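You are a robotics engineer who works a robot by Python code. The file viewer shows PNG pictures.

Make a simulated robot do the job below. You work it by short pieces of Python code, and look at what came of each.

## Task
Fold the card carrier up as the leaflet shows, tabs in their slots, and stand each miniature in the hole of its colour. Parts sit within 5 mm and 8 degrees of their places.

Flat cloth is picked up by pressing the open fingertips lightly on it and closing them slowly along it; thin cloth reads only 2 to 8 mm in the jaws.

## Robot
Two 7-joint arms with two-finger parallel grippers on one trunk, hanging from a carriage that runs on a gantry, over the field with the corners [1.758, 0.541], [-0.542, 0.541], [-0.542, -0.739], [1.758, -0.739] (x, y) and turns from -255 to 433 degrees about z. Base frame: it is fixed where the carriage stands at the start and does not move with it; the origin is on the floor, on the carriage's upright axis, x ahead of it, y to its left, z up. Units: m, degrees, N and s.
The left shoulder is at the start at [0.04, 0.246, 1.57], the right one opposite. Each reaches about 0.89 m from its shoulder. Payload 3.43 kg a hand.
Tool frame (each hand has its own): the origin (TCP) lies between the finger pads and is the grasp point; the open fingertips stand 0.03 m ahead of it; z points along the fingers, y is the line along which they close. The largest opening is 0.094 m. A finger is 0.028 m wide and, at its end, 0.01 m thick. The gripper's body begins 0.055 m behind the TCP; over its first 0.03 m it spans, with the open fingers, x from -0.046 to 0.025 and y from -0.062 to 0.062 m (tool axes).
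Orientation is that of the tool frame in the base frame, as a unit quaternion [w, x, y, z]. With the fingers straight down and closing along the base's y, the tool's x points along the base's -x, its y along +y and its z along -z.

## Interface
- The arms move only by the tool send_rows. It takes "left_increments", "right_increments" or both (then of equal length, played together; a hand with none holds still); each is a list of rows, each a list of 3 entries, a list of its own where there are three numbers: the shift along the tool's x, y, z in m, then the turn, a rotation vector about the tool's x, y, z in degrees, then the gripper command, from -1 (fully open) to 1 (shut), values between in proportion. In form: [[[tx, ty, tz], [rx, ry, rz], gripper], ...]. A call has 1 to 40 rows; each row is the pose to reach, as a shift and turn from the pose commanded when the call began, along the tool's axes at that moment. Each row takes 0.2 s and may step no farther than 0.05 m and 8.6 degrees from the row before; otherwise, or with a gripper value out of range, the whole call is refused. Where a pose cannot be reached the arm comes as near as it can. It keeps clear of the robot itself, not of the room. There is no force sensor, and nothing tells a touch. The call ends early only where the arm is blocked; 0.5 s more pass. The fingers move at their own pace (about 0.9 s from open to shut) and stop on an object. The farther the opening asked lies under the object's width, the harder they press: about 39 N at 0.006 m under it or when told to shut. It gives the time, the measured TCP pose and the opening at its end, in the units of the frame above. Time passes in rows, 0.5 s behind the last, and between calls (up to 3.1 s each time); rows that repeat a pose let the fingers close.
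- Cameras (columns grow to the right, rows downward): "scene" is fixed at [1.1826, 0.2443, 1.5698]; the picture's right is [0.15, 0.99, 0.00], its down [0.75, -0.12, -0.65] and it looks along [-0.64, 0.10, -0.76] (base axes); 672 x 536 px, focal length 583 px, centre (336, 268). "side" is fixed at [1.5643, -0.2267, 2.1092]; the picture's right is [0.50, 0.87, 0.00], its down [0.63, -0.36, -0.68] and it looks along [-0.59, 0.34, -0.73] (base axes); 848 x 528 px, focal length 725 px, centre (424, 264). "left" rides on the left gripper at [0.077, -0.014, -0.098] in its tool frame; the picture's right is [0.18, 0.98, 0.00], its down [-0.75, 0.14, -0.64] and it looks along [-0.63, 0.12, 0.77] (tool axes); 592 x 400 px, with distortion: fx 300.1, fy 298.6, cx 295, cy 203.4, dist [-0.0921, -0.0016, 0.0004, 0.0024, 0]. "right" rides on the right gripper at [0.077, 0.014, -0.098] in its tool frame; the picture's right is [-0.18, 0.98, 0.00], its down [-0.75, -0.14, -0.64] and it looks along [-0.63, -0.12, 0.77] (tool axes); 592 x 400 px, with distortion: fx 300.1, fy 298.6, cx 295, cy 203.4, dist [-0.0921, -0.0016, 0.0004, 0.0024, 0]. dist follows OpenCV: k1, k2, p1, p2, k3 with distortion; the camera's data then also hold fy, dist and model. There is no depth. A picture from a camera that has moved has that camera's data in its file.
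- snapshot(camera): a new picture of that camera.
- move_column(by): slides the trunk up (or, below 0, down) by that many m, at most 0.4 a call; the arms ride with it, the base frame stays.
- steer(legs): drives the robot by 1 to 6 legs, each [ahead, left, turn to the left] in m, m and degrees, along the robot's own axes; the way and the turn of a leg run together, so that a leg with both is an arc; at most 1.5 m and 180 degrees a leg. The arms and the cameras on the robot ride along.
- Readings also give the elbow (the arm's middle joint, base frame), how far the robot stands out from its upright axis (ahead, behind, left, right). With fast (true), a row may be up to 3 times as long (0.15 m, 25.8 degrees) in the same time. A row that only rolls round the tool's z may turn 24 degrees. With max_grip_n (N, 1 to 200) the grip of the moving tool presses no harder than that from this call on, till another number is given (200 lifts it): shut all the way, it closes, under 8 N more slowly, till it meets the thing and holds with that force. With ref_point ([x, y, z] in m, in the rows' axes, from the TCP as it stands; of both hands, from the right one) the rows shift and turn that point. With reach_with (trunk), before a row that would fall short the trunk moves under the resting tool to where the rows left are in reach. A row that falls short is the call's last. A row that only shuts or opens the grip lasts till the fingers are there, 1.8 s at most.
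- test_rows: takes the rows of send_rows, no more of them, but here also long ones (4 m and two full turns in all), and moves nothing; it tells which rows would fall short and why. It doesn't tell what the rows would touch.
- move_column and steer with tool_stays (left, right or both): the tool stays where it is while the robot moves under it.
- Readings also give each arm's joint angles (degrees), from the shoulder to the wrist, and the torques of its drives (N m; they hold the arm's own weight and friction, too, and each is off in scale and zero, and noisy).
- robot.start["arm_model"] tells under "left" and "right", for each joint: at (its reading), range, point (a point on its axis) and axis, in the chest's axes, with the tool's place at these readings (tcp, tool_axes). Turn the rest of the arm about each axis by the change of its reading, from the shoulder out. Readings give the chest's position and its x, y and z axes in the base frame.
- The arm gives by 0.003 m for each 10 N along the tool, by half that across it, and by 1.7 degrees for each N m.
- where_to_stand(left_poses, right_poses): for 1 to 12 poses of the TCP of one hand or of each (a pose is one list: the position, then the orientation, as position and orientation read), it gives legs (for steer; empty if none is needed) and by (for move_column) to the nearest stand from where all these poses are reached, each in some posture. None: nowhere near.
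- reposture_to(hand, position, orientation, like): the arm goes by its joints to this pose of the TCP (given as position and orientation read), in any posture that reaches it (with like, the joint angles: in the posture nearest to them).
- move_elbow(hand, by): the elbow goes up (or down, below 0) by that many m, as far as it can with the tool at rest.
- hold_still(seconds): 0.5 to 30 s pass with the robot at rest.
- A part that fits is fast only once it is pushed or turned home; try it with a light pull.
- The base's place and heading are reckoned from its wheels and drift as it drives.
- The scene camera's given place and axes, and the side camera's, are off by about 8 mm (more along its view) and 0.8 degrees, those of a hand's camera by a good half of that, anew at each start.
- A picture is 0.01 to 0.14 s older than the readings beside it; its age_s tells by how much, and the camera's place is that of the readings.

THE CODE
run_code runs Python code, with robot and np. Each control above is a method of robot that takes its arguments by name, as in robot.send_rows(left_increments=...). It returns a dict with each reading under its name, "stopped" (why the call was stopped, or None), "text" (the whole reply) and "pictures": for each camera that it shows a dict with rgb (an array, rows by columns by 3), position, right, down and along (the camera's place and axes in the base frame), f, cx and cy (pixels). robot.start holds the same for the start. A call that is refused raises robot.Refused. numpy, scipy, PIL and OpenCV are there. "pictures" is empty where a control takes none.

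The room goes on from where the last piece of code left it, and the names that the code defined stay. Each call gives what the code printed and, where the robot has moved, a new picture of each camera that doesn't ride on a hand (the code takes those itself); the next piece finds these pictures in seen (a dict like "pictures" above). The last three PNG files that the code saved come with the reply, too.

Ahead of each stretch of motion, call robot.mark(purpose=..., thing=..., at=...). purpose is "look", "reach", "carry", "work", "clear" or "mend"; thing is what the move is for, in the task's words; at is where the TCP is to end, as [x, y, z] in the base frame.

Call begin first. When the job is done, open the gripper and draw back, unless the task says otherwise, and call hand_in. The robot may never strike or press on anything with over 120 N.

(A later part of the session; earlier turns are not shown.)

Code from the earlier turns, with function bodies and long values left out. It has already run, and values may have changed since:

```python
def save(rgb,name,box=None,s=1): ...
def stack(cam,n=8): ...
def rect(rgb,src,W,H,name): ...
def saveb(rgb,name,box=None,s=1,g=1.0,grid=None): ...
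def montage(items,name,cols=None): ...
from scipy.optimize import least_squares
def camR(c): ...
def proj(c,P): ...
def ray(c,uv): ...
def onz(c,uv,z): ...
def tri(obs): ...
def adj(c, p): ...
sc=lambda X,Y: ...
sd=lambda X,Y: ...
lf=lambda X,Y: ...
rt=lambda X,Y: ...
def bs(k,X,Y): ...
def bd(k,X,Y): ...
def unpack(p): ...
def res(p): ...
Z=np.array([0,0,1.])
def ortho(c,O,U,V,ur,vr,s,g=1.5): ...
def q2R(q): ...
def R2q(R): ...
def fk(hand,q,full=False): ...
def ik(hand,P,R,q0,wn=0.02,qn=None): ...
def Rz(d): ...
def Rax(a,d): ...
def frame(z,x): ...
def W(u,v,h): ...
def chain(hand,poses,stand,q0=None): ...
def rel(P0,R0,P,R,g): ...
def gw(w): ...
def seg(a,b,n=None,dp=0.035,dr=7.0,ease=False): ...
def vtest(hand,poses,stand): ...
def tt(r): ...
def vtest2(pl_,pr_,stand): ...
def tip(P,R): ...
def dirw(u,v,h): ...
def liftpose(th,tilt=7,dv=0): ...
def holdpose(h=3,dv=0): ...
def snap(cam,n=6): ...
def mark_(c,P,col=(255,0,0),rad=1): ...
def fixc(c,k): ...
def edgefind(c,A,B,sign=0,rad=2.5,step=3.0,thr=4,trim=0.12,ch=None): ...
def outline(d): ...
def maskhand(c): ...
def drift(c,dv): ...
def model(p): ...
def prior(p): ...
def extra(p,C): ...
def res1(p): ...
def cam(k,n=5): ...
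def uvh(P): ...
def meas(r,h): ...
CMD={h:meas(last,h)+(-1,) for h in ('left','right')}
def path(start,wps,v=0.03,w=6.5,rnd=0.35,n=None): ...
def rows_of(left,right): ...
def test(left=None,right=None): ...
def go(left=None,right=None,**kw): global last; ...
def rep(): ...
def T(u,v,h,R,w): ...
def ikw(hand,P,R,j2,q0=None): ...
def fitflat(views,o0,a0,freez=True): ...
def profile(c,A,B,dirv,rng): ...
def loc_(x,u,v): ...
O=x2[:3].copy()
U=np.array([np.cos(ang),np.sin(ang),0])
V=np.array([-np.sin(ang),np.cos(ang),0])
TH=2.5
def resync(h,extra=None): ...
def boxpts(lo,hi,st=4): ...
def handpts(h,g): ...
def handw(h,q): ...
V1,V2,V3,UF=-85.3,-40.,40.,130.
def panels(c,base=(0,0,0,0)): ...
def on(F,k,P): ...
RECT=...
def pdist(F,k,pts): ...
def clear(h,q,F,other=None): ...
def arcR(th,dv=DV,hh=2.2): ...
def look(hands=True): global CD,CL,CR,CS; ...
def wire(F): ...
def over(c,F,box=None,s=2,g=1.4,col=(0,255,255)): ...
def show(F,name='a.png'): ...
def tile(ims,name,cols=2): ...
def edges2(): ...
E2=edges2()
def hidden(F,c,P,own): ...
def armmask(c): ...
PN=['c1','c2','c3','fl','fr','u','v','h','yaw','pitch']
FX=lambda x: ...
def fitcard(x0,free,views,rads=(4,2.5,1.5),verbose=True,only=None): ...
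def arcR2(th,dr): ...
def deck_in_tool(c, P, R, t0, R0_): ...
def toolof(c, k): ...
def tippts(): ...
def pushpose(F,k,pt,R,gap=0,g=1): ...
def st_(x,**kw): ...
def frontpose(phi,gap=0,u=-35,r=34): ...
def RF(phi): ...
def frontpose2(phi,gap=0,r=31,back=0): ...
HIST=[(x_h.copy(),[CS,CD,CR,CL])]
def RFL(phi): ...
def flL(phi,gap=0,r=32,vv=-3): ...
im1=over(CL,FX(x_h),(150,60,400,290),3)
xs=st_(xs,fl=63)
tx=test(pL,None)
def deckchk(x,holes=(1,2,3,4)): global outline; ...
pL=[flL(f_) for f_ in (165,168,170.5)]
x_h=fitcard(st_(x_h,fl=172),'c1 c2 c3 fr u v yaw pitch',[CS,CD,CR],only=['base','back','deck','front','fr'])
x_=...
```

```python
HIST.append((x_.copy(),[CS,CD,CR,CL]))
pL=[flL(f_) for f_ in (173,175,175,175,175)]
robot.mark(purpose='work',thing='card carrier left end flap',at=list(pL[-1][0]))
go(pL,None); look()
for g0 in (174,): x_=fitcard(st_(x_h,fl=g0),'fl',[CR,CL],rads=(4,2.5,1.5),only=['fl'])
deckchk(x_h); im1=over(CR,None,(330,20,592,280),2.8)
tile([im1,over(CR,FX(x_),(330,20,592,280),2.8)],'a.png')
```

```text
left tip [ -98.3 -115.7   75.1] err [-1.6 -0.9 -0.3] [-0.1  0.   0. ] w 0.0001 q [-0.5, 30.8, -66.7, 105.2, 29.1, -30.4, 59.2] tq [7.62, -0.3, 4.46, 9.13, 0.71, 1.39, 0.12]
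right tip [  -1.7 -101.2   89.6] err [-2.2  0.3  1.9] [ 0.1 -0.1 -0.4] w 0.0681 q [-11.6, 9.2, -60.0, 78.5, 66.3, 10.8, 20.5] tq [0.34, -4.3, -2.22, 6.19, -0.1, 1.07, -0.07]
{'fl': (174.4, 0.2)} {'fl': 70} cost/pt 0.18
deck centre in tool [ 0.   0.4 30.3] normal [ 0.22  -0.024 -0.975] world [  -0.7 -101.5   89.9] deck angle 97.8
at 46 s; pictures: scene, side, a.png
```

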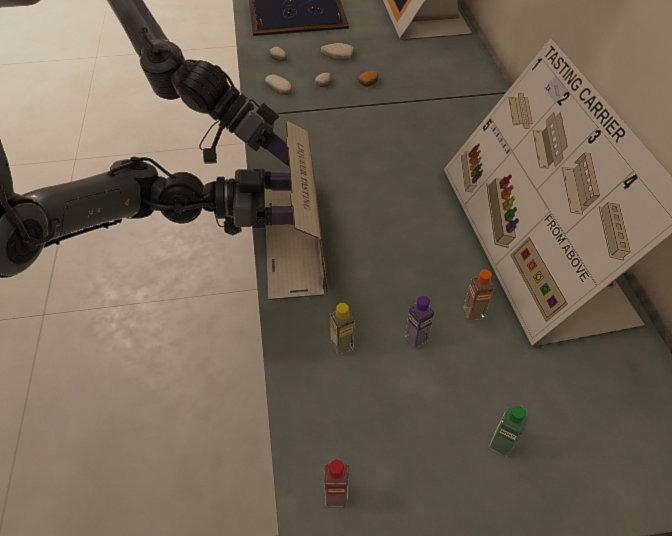

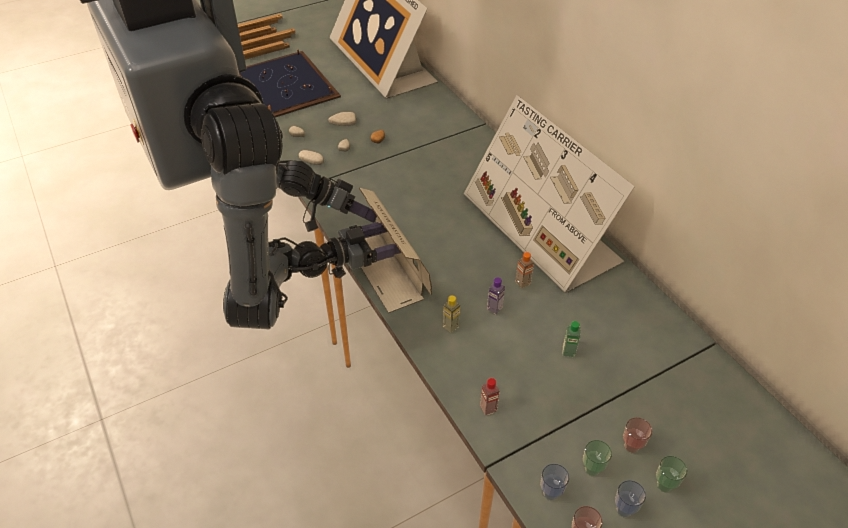

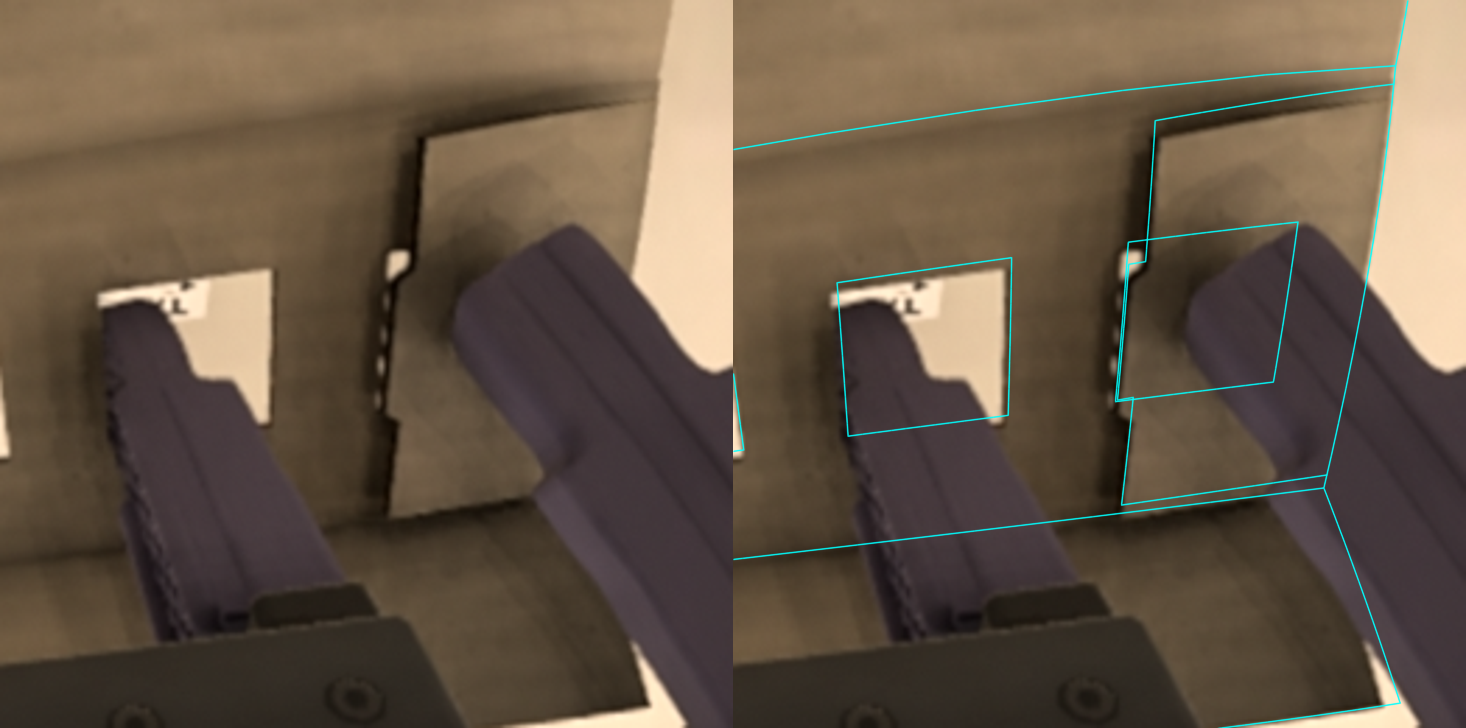

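```python
xs=x_h.copy()
pL=[flL(f_) for f_ in (170,160,148,135,122,109,96,84,74,68,66)]
robot.mark(purpose='clear',thing='card carrier left end flap',at=list(pL[-1][0]))
go(pL,None); look()
xs=fitcard(st_(xs,fl=85),'c1 c2 c3 fr u v yaw pitch',[CS,CD,CR],only=['base','back','deck','front','fr'])
for g0 in (92,76,84): x_=fitcard(st_(xs,fl=g0),'fl',[CL,CD,CS],rads=(6,4,2.5,1.5),only=['fl'])
for c in (CL,CD,CR): fitcard(x_,'fl',[c],rads=(2.5,1.5),only=['fl'])
show(FX(x_))
```

```text
left tip [-151.2 -114.3   79.2] err [0.5 1.6 1.6] [0.3 0.1 0.1] w 0.0001 q [26.8, 39.4, -56.3, 95.9, -56.4, -13.6, 113.1] tq [14.67, 3.58, 8.23, 5.34, 0.46, 0.53, 0.17]
right tip [  -0.4 -101.4   88.4] err [-0.6  0.1  0.7] [ 0.2 -0.1  0.2] w 0.0681 q [-11.6, 9.5, -60.2, 78.7, 66.1, 10.8, 20.5] tq [1.72, -3.24, -0.84, 6.9, 0.77, 0.74, -0.05]
{'c1': (81.5, 0.4), 'c2': (11.4, 0.6), 'c3': (52.4, 0.8), 'fr': (0.5, 0.3), 'u': (-1.2, 0.2), 'v': (-15.2, 0.2), 'yaw': (1.2, 0.1), 'pitch': (2.4, 0.1)} {'base': 48, 'front': 46, 'back': 40, 'deck': 231, 'fr': 78} cost/pt 0.22
{'fl': (92.9, 0.2)} {'fl': 72} cost/pt 0.15
{'fl': (92.9, 0.2)} {'fl': 72} cost/pt 0.16
{'fl': (92.9, 0.2)} {'fl': 72} cost/pt 0.15
{'fl': (92.9, 0.2)} {'fl': 70} cost/pt 0.13
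{'fl': (83.3, 8.4)} {'fl': 3} cost/pt 0.29
{'fl': (94.4, 0.6)} {'fl': 14} cost/pt 0.00
at 48 s; pictures: scene, side, a.png
```

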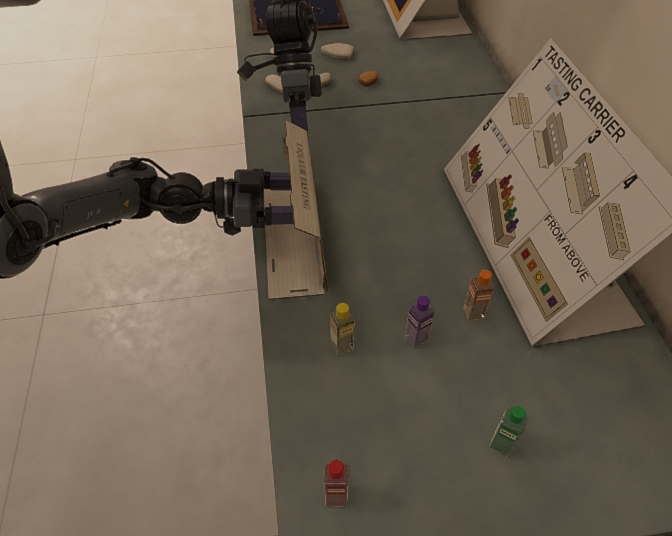

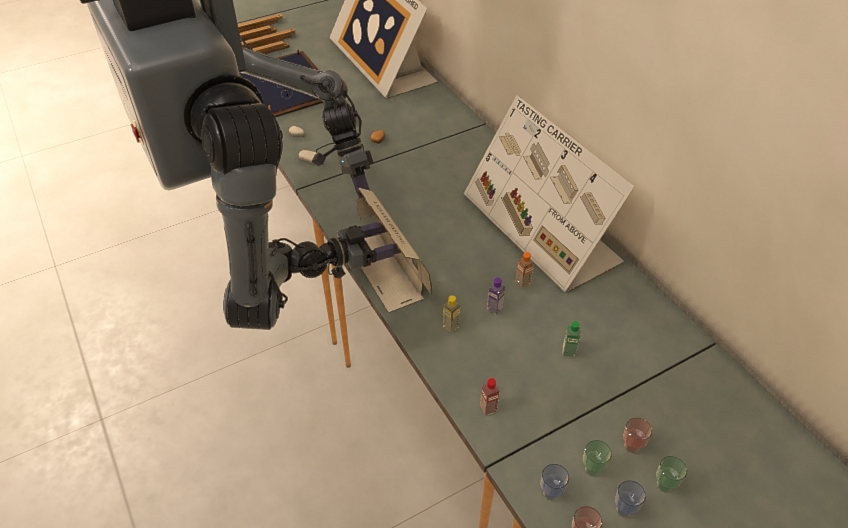

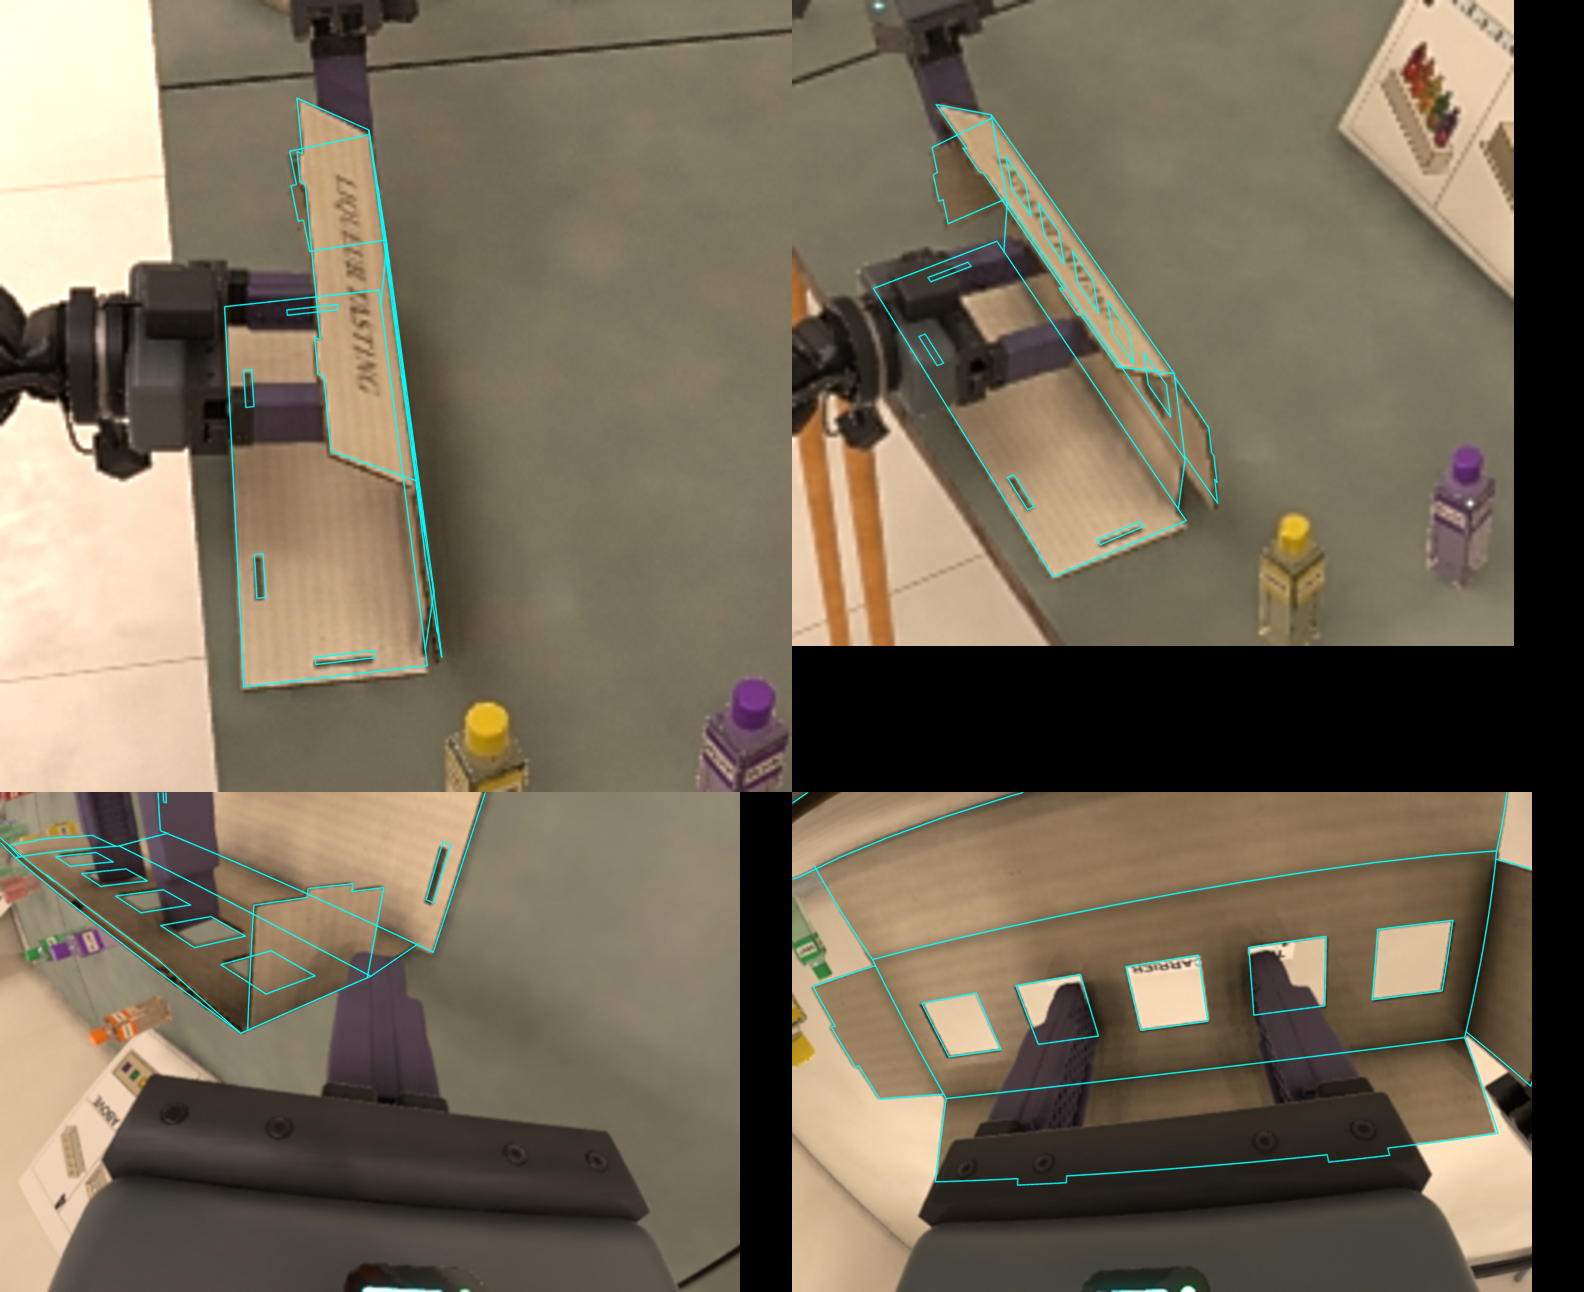

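```python
HIST.append((x_.copy(),[CS,CD,CR,CL]))
def gather(x,c,rad,only=None):
    F=FX(x); obs=[]
    for k,a,b in E2+ESL:
        if only and k not in only: continue
        m2=(np.array(a)+b)/2; R,t=F[k]; mid=on(F,k,[(m2[0],m2[1],0)])[0]; d=c['position']-mid; dist=np.linalg.norm(d); d=d/dist; cs_=d@R[:,2]
        if abs(cs_)<0.15: continue
        slot=(k,a,b) in ESL
        if slot and 'dist' not in c: continue
        n=np.sign(cs_)*TH/2; A,B=on(F,k,[a+(n,),b+(n,)]); z=(np.array([A,B])-c['position'])@camR(c)
        if (z[:,2]<0.02).any() or (np.hypot(z[:,0],z[:,1])>2*z[:,2]).any(): continue
        e2=np.subtract(b,a); o2=np.array([e2[1],-e2[0]])/np.linalg.norm(e2)
        u0,u1,v0,v1=RECT[k]; cen=np.array([round(m2[0]/50)*50,0]) if k=='deck' else np.array([(u0+u1)/2,(v0+v1)/2])
        if slot: cen=np.array([np.sign(m2[0])*130,-125.7]) if abs(m2[0])>120 else np.array([np.sign(m2[0])*70,-165.7])
        o2=o2*np.sign(o2@(m2-cen))*(-1 if k=='deck' or slot else 1); out=R@np.r_[o2,0]
        qa,qb,qm,qo=proj(c,np.array([A,B,(A+B)/2,(A+B)/2+out*.001])); tq=qb-qa; nn=np.array([tq[1],-tq[0]])
        sign=-np.sign(nn@(qo-qm)) if slot or (d@out)*TH/1000/dist*c['f']>0.6 else 0
        e=[t_ for t_ in edgefind(c,A,B,sign,rad*(1.6 if 'dist' in c else 1),step=5 if 'dist' in c else 3) if not hidden(F,c,A+(B-A)*t_[0],k)]
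        if e: obs.append((k,np.array(a+(n,))+np.outer([t_[0] for t_ in e],np.r_[e2,0]),np.array([t_[1] for t_ in e]),np.array([t_[2] for t_ in e])))
    out={}
    for k in RECT:
        o=[t for t in obs if t[0]==k]
        if o: out[k]=tuple(np.vstack([t[i] for t in o]) for i in (1,2,3))
    return out
SW=2.0
ESL=[('base',(s*130+e*SW,-139),(s*130+e*SW,-112.4)) for s in (-1,1) for e in (-1,1)]+[('base',(s*70-13,-165.7+e*SW),(s*70+13,-165.7+e*SW)) for s in (-1,1) for e in (-1,1)]
def fit2(x0,free,views,rads=(4,2.5,1.5),sig=(1.2,.25),verbose=True,sx=15):
    """each hand view gets its own small pose correction"""
    x=np.array(x0,float); idx=[PN.index(n) for n in free.split()]; hv=[i for i,c in enumerate(views) if 'dist' in c]
    for c in views:
        if '_am' not in c: c['_am']=1; c['mask']=armmask(c)|(c['mask'] if 'mask' in c else False)
    y=np.r_[x[idx],np.zeros(6*len(hv))]; n=len(idx)
    def un(y):
        xx=x.copy(); xx[idx]=y[:n]; vs=list(views)
        for j,i in enumerate(hv): d=y[n+6*j:n+6*j+6]; vs[i]=adj(views[i],np.r_[d[:3]/1000,np.radians(d[3:])])
        return xx,vs
    for rad in rads:
        xx,vs=un(y)
        for c in views:
            if '_g' not in c: edgefind(c,O,O+U*.01)
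        xx,vs=un(y); obs=[gather(xx,c,rad) for c in vs]
        def r(y):
            xx,vs=un(y); F=FX(xx)
            return np.concatenate([((proj(c,on(F,k,P))-q)*nn).sum(1)/(.7 if 'dist' in c else .5) for c,ob in zip(vs,obs) for k,(P,q,nn) in ob.items()])
        pri=lambda y:np.r_[(y[:n]-np.array(x0)[idx])/sx,y[n:]/np.tile([sig[0]]*3+[sig[1]]*3,len(hv))]
        def rr(y): e=r(y); return np.r_[np.sign(e)*np.sqrt(np.log1p(e*e)),pri(y)]
        g=least_squares(rr,y); y=g.x
    xx,vs=un(y)
    if verbose:
        sd=np.sqrt(np.diag(np.linalg.pinv(g.jac.T@g.jac)))
        print({PN[i]:(round(xx[i],1),round(s,1)) for i,s in zip(idx,sd)},'cost/pt %.2f'%(g.cost/len(g.fun)),'cam',y[n:].round(1))
    return xx,vs,y[n:]
ALL='c1 c2 c3 fl fr u v yaw pitch'
cor=[]
for x0,vs in HIST:
    xx,v2,d=fit2(x0,ALL,vs,sig=(2,.5)); cor.append(d)
print(np.mean(cor,0).round(2),np.std(cor,0).round(2))
```

```text
{'c1': (82.5, 0.5), 'c2': (14.9, 0.6), 'c3': (99.9, 0.2), 'fl': (-0.7, 0.7), 'fr': (-0.4, 0.3), 'u': (-0.3, 0.3), 'v': (-15.7, 0.2), 'yaw': (0.2, 0.1), 'pitch': (0.3, 0.3)} cost/pt 0.10 cam [-2.3 -1.5 -2.5 -0.2  0.  -0.2  1.5 -0.2 -1.1  0.3 -0.  -0.1]
{'c1': (83.4, 0.5), 'c2': (12.7, 0.5), 'c3': (66.8, 0.3), 'fl': (-0.2, 0.5), 'fr': (-0.3, 0.3), 'u': (-0.1, 0.3), 'v': (-15.1, 0.2), 'yaw': (-0.1, 0.1), 'pitch': (0.5, 0.3)} cost/pt 0.10 cam [-0.8 -0.7 -1.3 -0.1  0.1 -0.1  1.8 -1.2 -0.5  0.3 -0.1 -0. ]
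{'c1': (84.2, 0.4), 'c2': (11.6, 0.4), 'c3': (50.4, 0.3), 'fl': (-0.7, 0.6), 'fr': (-0.2, 0.2), 'u': (-0.2, 0.3), 'v': (-15.2, 0.2), 'yaw': (0.1, 0.1), 'pitch': (0.3, 0.3)} cost/pt 0.10 cam [-0.8 -0.5 -1.5  0.   0.2 -0.1  1.2 -1.   0.4  0.2 -0.1 -0.1]
{'c1': (85.9, 0.5), 'c2': (8.8, 0.6), 'c3': (49.5, 0.3), 'fl': (125.3, 0.5), 'fr': (-0.4, 0.3), 'u': (1.8, 0.3), 'v': (-15.6, 0.2), 'yaw': (1.2, 0.1), 'pitch': (0.2, 0.3)} cost/pt 0.12 cam [-2.3 -1.8 -2.9 -0.2  0.3  0.2  2.  -0.4 -1.1  0.3 -0.   0. ]
{'c1': (85.8, 0.5), 'c2': (8.6, 0.5), 'c3': (49.4, 0.7), 'fl': (62.8, 0.3), 'fr': (-0.4, 0.3), 'u': (0.2, 0.3), 'v': (-15.3, 0.2), 'yaw': (0.9, 0.1), 'pitch': (0.5, 0.3)} cost/pt 0.12 cam [-2.1 -0.9 -2.6 -0.1  0.2 -0.1  0.  -1.5  0.6  0.1  0.1  0.1]
{'c1': (85.6, 0.5), 'c2': (8.9, 0.6), 'c3': (49.9, 0.4), 'fl': (163.8, 0.2), 'fr': (-0.3, 0.3), 'u': (0.8, 0.3), 'v': (-15.2, 0.2), 'yaw': (0.8, 0.1), 'pitch': (0.3, 0.3)} cost/pt 0.13 cam [-2.2 -1.3 -3.  -0.2  0.2 -0.2  1.1 -1.  -0.1  0.  -0.2 -0.1]
{'c1': (85.7, 0.5), 'c2': (9.0, 0.6), 'c3': (48.8, 0.6), 'fl': (171.6, 0.2), 'fr': (-0.5, 0.3), 'u': (0.5, 0.3), 'v': (-15.2, 0.2), 'yaw': (0.8, 0.1), 'pitch': (0.2, 0.3)} cost/pt 0.12 cam [-2.6 -1.6 -3.2 -0.3  0.4 -0.2  0.8 -0.7 -2.3  0.3  0.   0. ]
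{'c1': (86.0, 0.5), 'c2': (8.4, 0.5), 'c3': (49.3, 0.7), 'fl': (93.4, 0.4), 'fr': (-0.3, 0.3), 'u': (0.3, 0.3), 'v': (-15.3, 0.2), 'yaw': (0.9, 0.1), 'pitch': (0.4, 0.4)} cost/pt 0.13 cam [-3.  -1.3 -2.9 -0.1  0.2 -0.1  1.2 -1.8 -0.7  0.1 -0.  -0.1]
[-2.03 -1.21 -2.49 -0.15  0.2  -0.1   1.19 -0.96 -0.61  0.19 -0.04 -0.04] [0.75 0.44 0.65 0.09 0.1  0.11 0.56 0.52 0.87 0.1  0.08 0.08]
at 48 s; pictures: none, as the robot has not moved
```

```python
xs,vs_,d_=fit2(x_,ALL,[CS,CD,CR,CL],sig=(2,.5))
# where the card is for the left hand: undo this view's pose correction
def handoff(c,d): return -camR(c)@d[:3]/1000
print('left sees card shifted by',uvh(O+handoff(CL,d_[6:]))-uvh(O),'right',uvh(O+handoff(CR,d_[:6]))-uvh(O))
def Rdir(yaw,el,x=None):
    z=dirw(np.cos(np.radians(yaw))*np.sin(np.radians(el)),np.sin(np.radians(yaw))*np.sin(np.radians(el)),-np.cos(np.radians(el)))
    return frame(z,-V if x is None else x)
OFFL=np.array([0,0,.0015])
def flLin(phi,gap=0,r=31,vv=-6):
    F=FX(st_(xs,fl=phi)); R=Rdir(np.interp(phi,[0,93],[8,86]),52,-Z); Rk,t=F['fl']; n=Rk[:,2]
    P=on(F,'fl',[(-UF-r,vv,25)])[0]-R[:,2]*.03; f_=handw('left',(P,R,1))[0]; q=(f_-t)@Rk*1000
    m=(q[:,0]>-177)&(q[:,0]<-130)&(abs(q[:,1])<37)
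    return (P-n*(q[m,2].min()-TH/2-gap)/1000+OFFL,R,1)
for f_ in (93,75,55,30,8):
    q=flLin(f_); print(f_,uvh(q[0]+q[1][:,2]*.03),clear('left',q,FX(st_(xs,fl=f_)),('right',CMD['right'])))
a0=flLin(93.4,5)
pL1=path(CMD['left'],[T(-160,-150,82,Rdir(35,45,dirw(0,-1,-.3)),0),T(-142,-178,86,Rdir(70,50,dirw(0,-1,-1)),0),T(-113,-168,90,a0[1],0),a0],v=0.02)
pL2=[flLin(f_) for f_ in (92,85,75,66,59,56)]
print(len(pL1),test(pL1+pL2+[flLin(f_) for f_ in (45,30,15,5)],None))
for q in pL1: print(uvh(q[0]+q[1][:,2]*.03),clear('left',q,FX(xs),('right',CMD['right'])))
```

```text
{'c1': (86.0, 0.5), 'c2': (8.4, 0.5), 'c3': (49.3, 0.7), 'fl': (93.4, 0.4), 'fr': (-0.3, 0.3), 'u': (0.3, 0.3), 'v': (-15.3, 0.2), 'yaw': (0.9, 0.1), 'pitch': (0.4, 0.4)} cost/pt 0.13 cam [-3.  -1.3 -2.9 -0.1  0.2 -0.1  1.2 -1.8 -0.7  0.1 -0.  -0.1]
left sees card shifted by [0.3 2.  1. ] right [-2.4  1.7  3.3]
93 [-109.5 -132.3   80. ] {'deck': (18.3, 78.3), 'fl': (0.0, 38.9), 'table': 69.0, 'hand': 7.5}
75 [-119.8 -137.2   79.6] {'deck': (21.0, 79.4), 'fl': (-0.0, 39.5), 'table': 68.5, 'hand': 38.4}
55 [-132.5 -138.6   79.5] {'deck': (21.5, 81.2), 'fl': (-0.1, 40.5), 'table': 68.4, 'hand': 71.7}
30 [-147.7 -134.    79.9] {'deck': (22.4, 83.9), 'fl': (-0.1, 42.1), 'table': 68.9, 'hand': 91.7}
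8 [-158.3 -124.8   80.7] {'deck': (23.5, 86.5), 'fl': (-0.1, 43.8), 'table': 69.7, 'hand': 103.7}
14 every row is in reach
[-152.4 -119.1   77.9] {'deck': (14.4, 59.8), 'fl': (13.2, 61.5), 'table': 71.0, 'hand': 100.5}
[-154.3 -127.1   78.6] {'deck': (19.1, 64.4), 'fl': (16.1, 64.0), 'table': 70.4, 'hand': 102.1}
[-156.5 -136.    79.7] {'fl': (19.3, 66.8), 'table': 70.1, 'hand': 101.5}
[-158.2 -144.7   80.9] {'fl': (21.5, 71.1), 'table': 70.1, 'hand': 100.0}
[-157.5 -152.2   81.9] {'fl': (21.4, 73.7), 'table': 70.2, 'hand': 97.2}
[-154.4 -158.4   82.5] {'fl': (18.6, 73.3), 'table': 70.5, 'hand': 92.7}
[-150.5 -164.4   83.2] {'fl': (15.3, 73.9), 'table': 71.0, 'hand': 86.6}
[-146.7 -170.4   84.3] {'fl': (15.4, 77.3), 'table': 72.0, 'hand': 74.1}
[-140.9 -174.4   85.7] {'fl': (16.5, 80.4), 'table': 73.5, 'hand': 60.5}
[-130.8 -173.8   87.3] {'fl': (14.5, 79.4), 'table': 75.5, 'hand': 41.9}
[-118.7 -167.    88.1] {'fl': (6.9, 73.1), 'table': 76.8, 'hand': 21.1}
[-110.3 -154.2   86. ] {'fl': (5.5, 60.8), 'table': 75.0, 'hand': 8.6}
[-105.7 -137.9   81.7] {'deck': (23.7, 84.2), 'fl': (4.0, 44.6), 'table': 70.7, 'hand': 3.8}
[-104.2 -131.8   80. ] {'deck': (17.8, 77.8), 'fl': (5.0, 38.6), 'table': 69.0, 'hand': 2.4}
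at 48 s; pictures: scene, side
```

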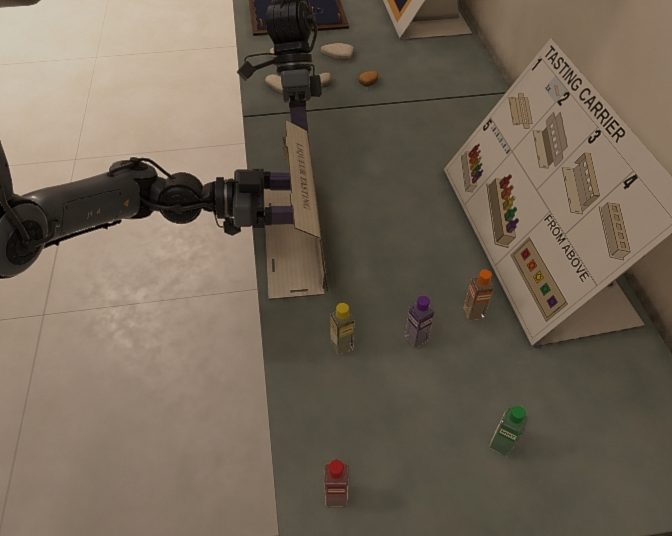

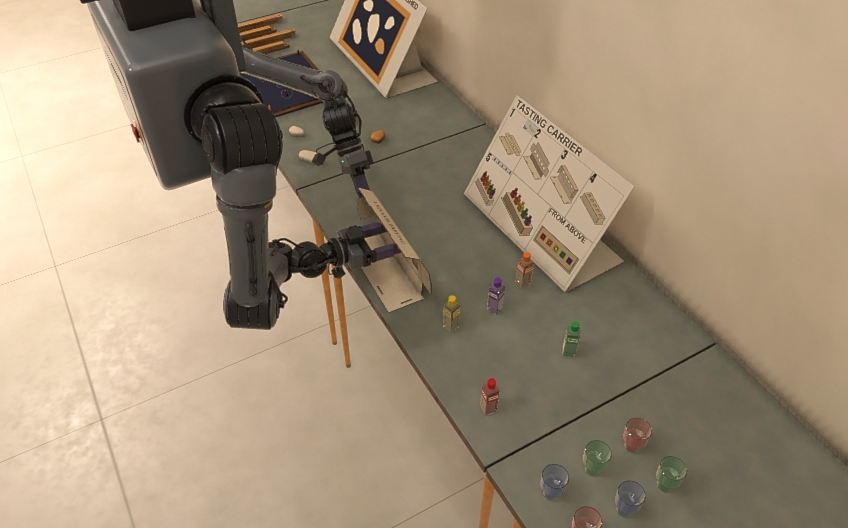

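```python
OFFL=np.array([0,0,.001])+V*.0015
def flLin(phi,gap=0,r=32,vv=-10):
    F=FX(st_(xs,fl=phi)); R=Rdir(np.interp(phi,[0,60,93],[6,56,72]),48,-Z); Rk,t=F['fl']; n=Rk[:,2]
    P=on(F,'fl',[(-UF-r,vv,25)])[0]-R[:,2]*.03; f_=handw('left',(P,R,1))[0]; q=(f_-t)@Rk*1000
    m=(q[:,0]>-177)&(q[:,0]<-130)&(abs(q[:,1])<37)
    return (P-n*(q[m,2].min()-TH/2-gap)/1000+OFFL,R,1)
a0=flLin(93.4,5); print(uvh(a0[0]+a0[1][:,2]*.03))
pL1=path(CMD['left'],[T(-160,-150,80,Rdir(30,43,dirw(0,-1,-.3)),0),T(-142,-178,80,Rdir(60,47,dirw(0,-1,-1)),0),T(-106,-168,80,a0[1],0),a0],v=0.02)
pL2=[flLin(f_) for f_ in (92,85,75,66,59,56)]
pL3=[flLin(f_) for f_ in (59,68,79,89)]+[flLin(93.4,2),a0]
cl=[clear('left',q,FX(xs),('right',CMD['right'])) for q in pL1]
print('hand',min(c['hand'] for c in cl),'fl',min(min(c.get('fl',(99,))) for c in cl),'front',min(min(c.get('front',(99,))) for c in cl))
tx=test(pL1+pL2,None); print(tx)
if 'every' in tx and min(c['hand'] for c in cl)>10 and min(min(c.get('front',(99,))) for c in cl)>6 and min(min(c.get('fl',(99,))) for c in cl)>2:
    robot.mark(purpose='mend',thing='card carrier left end flap',at=list(a0[0]))
    go(pL1+pL2,None); look(); x_b=fitcard(st_(xs,fl=56),'fl',[CL,CD,CS],rads=(8,4,2.5,1.5),only=['fl']); im1=over(CL,FX(x_b),None,1.25); im2=over(CD,FX(x_b),(340,170,440,270),5)
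    go(pL3,None); look()
    for g0 in (80,92): x_=fitcard(st_(xs,fl=g0),'fl',[CL,CD,CS],rads=(8,4,2.5,1.5),only=['fl'])
    tile([im1,im2,over(CL,FX(x_),None,1.25),over(CR,FX(x_),None,1.25)],'a.png')
```

```text
[ -98.5 -130.5   75.5]
hand 15.3 fl 4.2 front 22.1
every row is in reach
left tip [-131.6 -138.1   75.2] err [0.1 0.  0.2] [ 0.3  0.1 -0.1] w 0.0001 q [6.7, 43.9, -69.2, 111.8, 10.4, -32.6, 32.2] tq [7.72, 3.38, 5.84, 7.91, 0.83, 0.58, 0.15]
right tip [  -0.3 -101.3   88.4] err [-0.6  0.2  0.7] [ 0.2 -0.1 -0. ] w 0.0681 q [-11.6, 9.5, -60.2, 78.7, 66.1, 10.8, 20.5] tq [1.24, -4.1, -0.74, 6.06, 0.9, 0.9, -0.03]
{'fl': (57.1, 0.2)} {'fl': 18} cost/pt 0.09
left tip [ -98.3 -131.4   75. ] err [ 0.3 -0.8 -0.5] [-0.2  0.1 -0. ] w 0.0001 q [2.4, 28.8, -72.7, 107.4, 39.2, -43.1, 19.3] tq [6.13, -0.46, 3.66, 7.66, 0.37, 0.82, 0.16]
right tip [   0.3 -101.4   88.4] err [-0.1  0.2  0.7] [ 0.2 -0.1 -0. ] w 0.0681 q [-11.6, 9.5, -60.1, 78.5, 66.1, 10.9, 20.6] tq [1.36, -3.57, -1.05, 6.73, 0.57, 0.78, -0.11]
{'fl': (73.9, 0.1)} {'fl': 60} cost/pt 0.20
Traceback (most recent call last):
  File "code51", line 19, in <module>
    for g0 in (80,92): x_=fitcard(st_(xs,fl=g0),'fl',[CL,CD,CS],rads=(8,4,2.5,1.5),only=['fl'])
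                          ~~~~~~~^^^^^^^^^^^^^^^^^^^^^^^^^^^^^^^^^^^^^^^^^^^^^^^^^^^^^^^^^^^^^^
  File "code34", line 25, in fitcard
    g=least_squares(r,x[idx],loss='cauchy'); x[idx]=g.x
  File "code34", line 24, in r
    return np.r_[np.concatenate([((proj(c,on(F,k,P))-q)*nn).sum(1)/(1.0 if 'dist' in c else .5) for c,k,P,q,nn in obs]),(y-np.array(x0)[idx])/15]
                 ~~~~~~~~~~~~~~^^^^^^^^^^^^^^^^^^^^^^^^^^^^^^^^^^^^^^^^^^^^^^^^^^^^^^^^^^^^^^^^^^^^^^^^^^^^^^^^^^^^^^^^
ValueError: need at least one array to concatenate
at 54 s; pictures: scene, side
```

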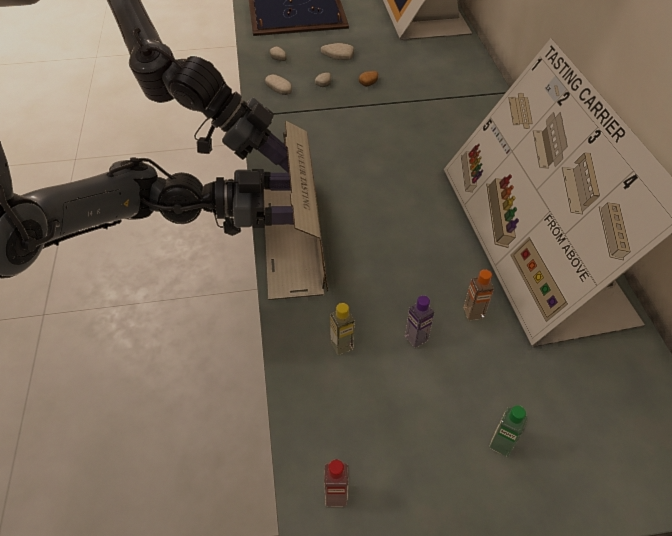

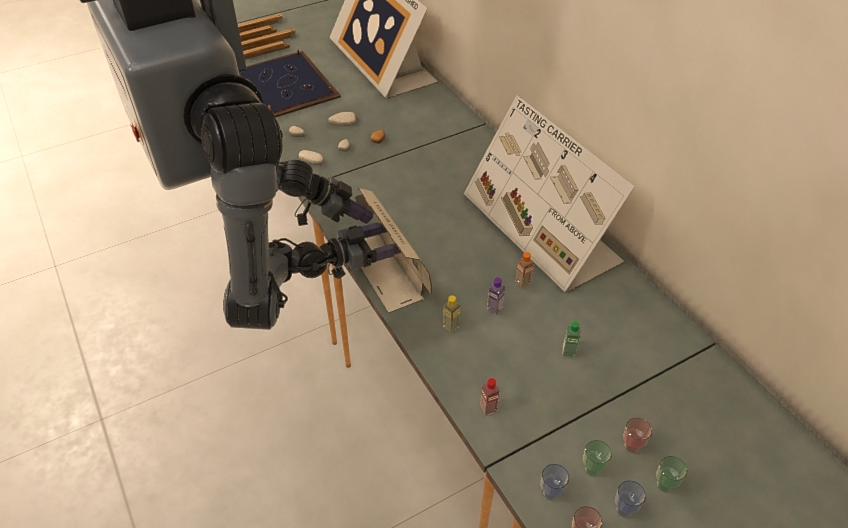

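```python
x_,vs_,d_=fit2(x_,ALL,[CS,CD,CR,CL],sig=(2,.5))
tile([im1,im2,over(vs_[3],FX(x_),None,1.25),over(vs_[2],FX(x_),None,1.25)],'a.png')
```

```text
{'c1': (85.5, 0.5), 'c2': (9.1, 0.6), 'c3': (49.6, 0.8), 'fl': (73.7, 0.3), 'fr': (-0.4, 0.3), 'u': (0.6, 0.3), 'v': (-15.9, 0.2), 'yaw': (1.0, 0.1), 'pitch': (0.1, 0.3)} cost/pt 0.12 cam [-3.1 -1.5 -3.1 -0.1  0.2 -0.1 -0.5 -1.1 -1.1  0.2  0.1  0. ]
at 54 s; pictures: a.png
```

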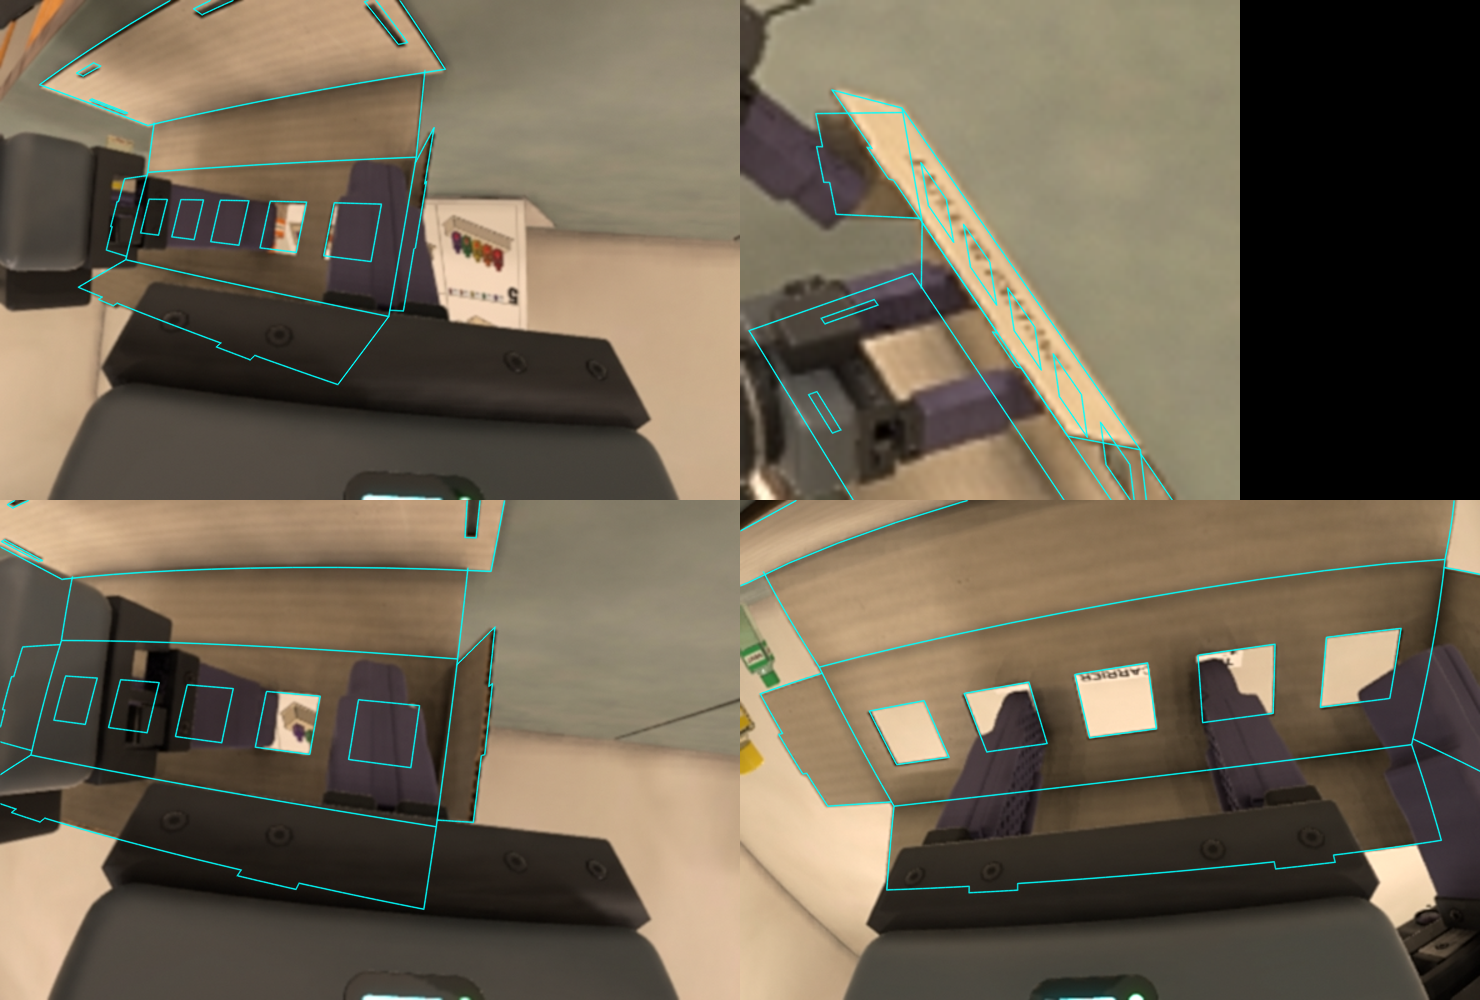

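```python
xs=x_.copy()
def backgrasp(x,tau,side=1,depth=None,out=0,w=80,uc=-50):
    """fingers from outside into two holes, tilted by tau from the deck's normal towards the front wall's side"""
    F=FX(x); Rk,t=F['deck']; u_,v_,n_=Rk.T
    z=n_*np.cos(np.radians(tau))-v_*np.sin(np.radians(tau)); xa=v_*np.cos(np.radians(tau))+n_*np.sin(np.radians(tau))
    d=depth if depth is not None else 11.5*np.sin(np.radians(2*tau))
    tn=np.tan(np.radians(tau)); vc=(d/tn-d*tn)/2      # the corner that goes in
    corner=on(F,'deck',[(uc,vc,-TH/2+d)])[0]
    return (corner-xa*.014-z*(.0308+out/1000),frame(z,xa*side),gw(w))
for tau in (35,42,50):
  for side in (1,-1):
    g0=backgrasp(xs,tau,side); 
    ps=[T(-150,-180,85,Rdir(50,45),0),T(-190,-130,100,Rdir(0,35),0),T(-170,-50,130,frame(dirw(.3,-.3,-.9),-V if side==1 else -U),60),backgrasp(xs,tau,side,out=30),g0]
    ps+=[backgrasp(st_(xs,c1=c1,c2=c2),tau,side) for c1,c2 in ((86,30),(87,50),(88,70),(90,90))]
    print(tau,side,test(ps,None)[:200]); print('    ',ikw('left',g0[0],g0[1],10))
```

```text
35 1 left hand would fall short: row 4, 5, 6, 9 (row 4: joint 3 at its end (1 is at the shoulder); short by 0.054 m and 15.0 degrees; the last pose is in reach with the trunk moved by -0.05 m; with reach_w
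     (array([  48.,  -23.,    4.,    8.,   -9., -106.,   31.]), 4.8, array([-192., -206.,  426.]), array([-94.,   3., 259.]), array([-57.,  62., 224.]))
35 -1 left hand would fall short: row 4, 5, 6 (row 4: joint 3 at its end (1 is at the shoulder); short by 0.045 m and 33.0 degrees; another posture of the arm reaches the last pose; with reach_with the robo
     (array([  48.,  -23.,    4.,    8.,   -9., -106., -149.]), 4.8, array([-192., -206.,  426.]), array([-94.,   3., 259.]), array([-57.,  62., 224.]))
42 1 left hand would fall short: row 4, 5, 6, 9 (row 4: joint 3 at its end (1 is at the shoulder); short by 0.037 m and 9.0 degrees; the last pose is in reach with the trunk moved by -0.1 m; with reach_wit
     (array([  33.,  -23.,  -13.,   37.,   14., -115.,   11.]), 3.2, array([-180., -268.,  366.]), array([-67., -27., 264.]), array([-55.,  47., 240.]))
42 -1 left hand would fall short: row 4, 5, 6 (row 4: joint 3 at its end (1 is at the shoulder); short by 0.033 m and 23.0 degrees; another posture of the arm reaches the last pose; with reach_with the robo
     (array([  33.,  -23.,  -13.,   37.,   14., -115., -169.]), 3.2, array([-180., -268.,  366.]), array([-67., -27., 264.]), array([-55.,  47., 240.]))
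50 1 left hand would fall short: row 4, 5, 9 (row 4: joint 2, 3 at its end (1 is at the shoulder); short by 0.01 m and 2.0 degrees; the last pose is in reach with the trunk moved by -0.1 m; with reach_with
     (array([  28.,  -21.,  -24.,   47.,   28., -114.,    1.]), 0.6, array([-186., -290.,  346.]), array([-52., -50., 271.]), array([-53.,  26., 256.]))
50 -1 left hand would fall short: row 4, 5 (row 4: joint 3 at its end (1 is at the shoulder); short by 0.01 m and 7.0 degrees; the last pose is in reach with the trunk moved by -0.05 m; with reach_with the 
     (array([  26.,  -21.,  -21.,   49.,   20., -114., -172.]), 0.5, array([-186., -295.,  343.]), array([-61., -50., 271.]), array([-53.,  26., 256.]))
at 54 s; pictures: scene, side
```

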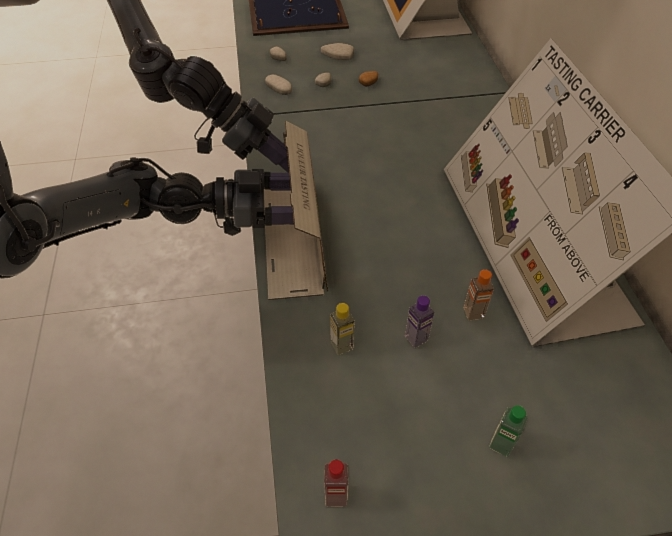

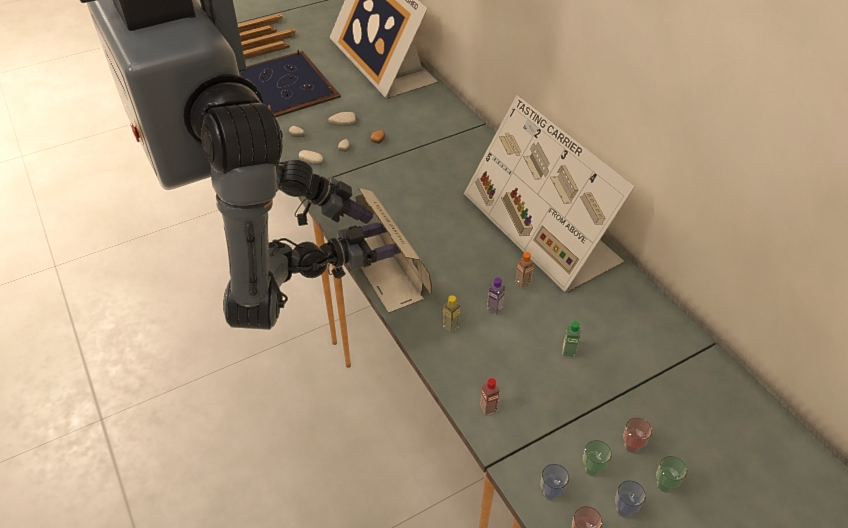

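```python
def carryR(x0,x1,q):
    (Ra,ta),(Rb,tb)=FX(x0)['deck'],FX(x1)['deck']; D_=Rb@Ra.T; return (tb+D_@(q[0]-ta),D_@q[1],q[2])
print('R',test(None,[carryR(xs,st_(xs,c2=xs[1]+d),CMD['right']) for d in (5,10,15,20,25,30)])[:150])
for d in (14,20):
  x1=st_(xs,c2=xs[1]+d)
  for tau in (40,47):
    g0=backgrasp(x1,tau,1)
    ps=[T(-150,-180,85,Rdir(50,45),0),T(-190,-130,100,Rdir(0,35),0),T(-170,-60,130,frame(dirw(.3,-.2,-.9),-V),60),backgrasp(x1,tau,1,out=20),g0]
    ps+=[backgrasp(st_(xs,c1=c1,c2=c2),tau,1) for c1,c2 in ((86,40),(87,55),(88,70),(90,80),(90,90))]
    print(d,tau,test(ps,None)[:170]); print('    ',ikw('left',g0[0],g0[1],10))
```

```text
R right hand would fall short: row 5, 6 (row 5: the arm would meet the robot's body; short by 0.004 m and 4.0 degrees; the last pose is in reach with th
14 40 left hand would fall short: row 9, 10 (row 9: the arm would meet the other arm; short by 0.005 m and 5.0 degrees; the last pose is in reach with the trunk moved by -0.1 m
     (array([  23.,  -18.,  -29.,   57.,   30., -115.,    1.]), 0.5, array([-196., -313.,  328.]), array([-53., -73., 273.]), array([-52.,   4., 265.]))
14 47 left hand would fall short: row 9, 10 (row 9: the arm would meet the other arm; short by 0.011 m and 11.0 degrees; the last pose is in reach with the trunk moved by -0.1 
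     (array([  22.,  -15.,  -39.,   61.,   49., -114.,  -10.]), 0.6, array([-210., -317.,  321.]), array([-38., -95., 276.]), array([-52., -18., 276.]))
20 40 left hand would fall short: row 9, 10 (row 9: the arm would meet the other arm; short by 0.005 m and 5.0 degrees; the last pose is in reach with the trunk moved by -0.1 m
     (array([  22.,  -15.,  -39.,   61.,   48., -115.,  -10.]), 0.5, array([-210., -319.,  320.]), array([-38., -96., 274.]), array([-52., -19., 275.]))
20 47 left hand would fall short: row 9, 10 (row 9: the arm would meet the other arm; short by 0.011 m and 11.0 degrees; the last pose is in reach with the trunk moved by -0.1 
     (array([  20.,  -12.,  -45.,   67.,   54., -112.,  -12.]), 0.5, array([-223., -330.,  311.]), array([ -35., -119.,  278.]), array([-51., -42., 284.]))
at 54 s; pictures: scene, side
```

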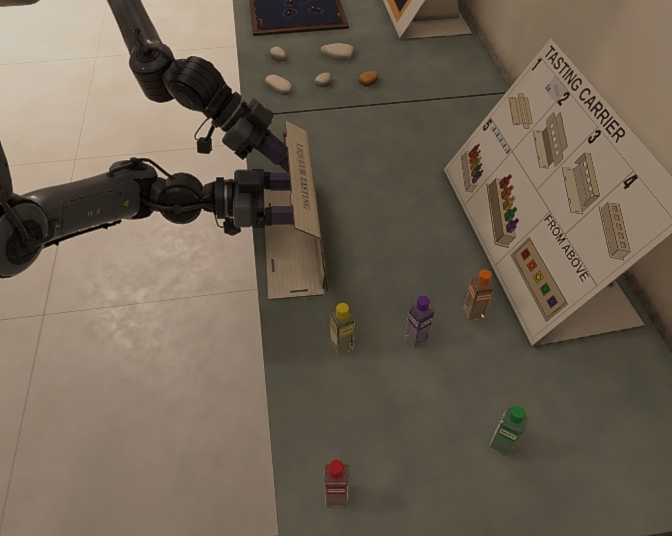

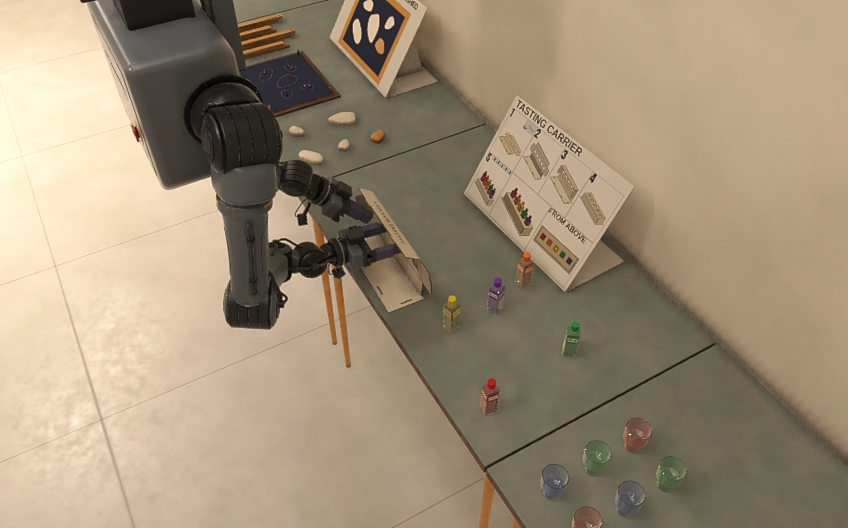

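```python
def flL2(phi,gap=0):
    P,R,g=pushpose(FX(st_(xs,fl=phi)),'fl',(-UF-37,-3),Rdir(35,45),gap); return (P+OFFL,R,g)
a0=flL2(74,5)
pL1=path(CMD['left'],[T(-112,-165,80,CMD['left'][1],0),T(-145,-176,80,Rdir(58,47,dirw(0,-1,-1)),0),T(-166,-158,78,Rdir(42,45,dirw(0,-1,-.3)),0),a0],v=0.02)
pL2=[flL2(f_) for f_ in (76,81,85,87.5,88)]
cl=[clear('left',q,FX(xs),('right',CMD['right'])) for q in pL1]
print(uvh(a0[0]+a0[1][:,2]*.03),len(pL1),'hand',min(c['hand'] for c in cl),'fl',[min(c.get('fl',(99,))) for c in cl],'front',min(min(c.get('front',(99,))) for c in cl))
tx=test(pL1+pL2,None); print(tx)
if 'every' in tx and min(min(c.get('fl',(99,))) for c in cl)>2:
    robot.mark(purpose='work',thing='card carrier left end flap',at=list(pL2[-1][0]))
    go(pL1[:-1]+pL2,None); look()
    x_=fitcard(st_(xs,fl=88),'fl',[CL,CD,CS],rads=(6,4,2.5,1.5),only=['fl'])
    x_,vs_,d_=fit2(x_,ALL,[CS,CD,CR,CL],sig=(2,.5))
    tile([over(vs_[3],FX(x_),None,2.4)],'a.png',1)
```

```text
[-155.6 -122.7   79.7] 11 hand 17.6 fl [18.7, 17.3, 15.5, 10.5, 13.3, 13.7, 10.2, 11.5, 9.3, 4.1, 3.9] front 99
every row is in reach
left tip [-141.7 -127.3   79.1] err [ 0.1 -0.9 -0.3] [ 0.1 -0.1 -0.1] w 0.0001 q [8.8, 45.3, -55.9, 109.0, -20.6, -23.8, 98.1] tq [8.64, 5.6, 6.6, 7.03, 0.9, 0.64, 0.12]
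right tip [  -0.2 -101.4   88.4] err [-0.5  0.1  0.7] [ 0.1 -0.1  0.1] w 0.0681 q [-11.6, 9.5, -60.2, 78.6, 66.0, 10.9, 20.6] tq [2.32, -3.31, -0.67, 6.23, 0.83, 0.88, -0.02]
{'fl': (91.4, 0.2)} {'fl': 76} cost/pt 0.29
{'c1': (85.1, 0.5), 'c2': (9.1, 0.5), 'c3': (49.5, 0.3), 'fl': (92.1, 0.2), 'fr': (-0.4, 0.3), 'u': (0.5, 0.3), 'v': (-16.1, 0.2), 'yaw': (1.0, 0.1), 'pitch': (0.5, 0.3)} cost/pt 0.13 cam [-3.2 -1.  -2.9 -0.1  0.2 -0.1  0.9 -1.  -0.1 -0.  -0.3 -0. ]
at 57 s; pictures: scene, side, a.png
```

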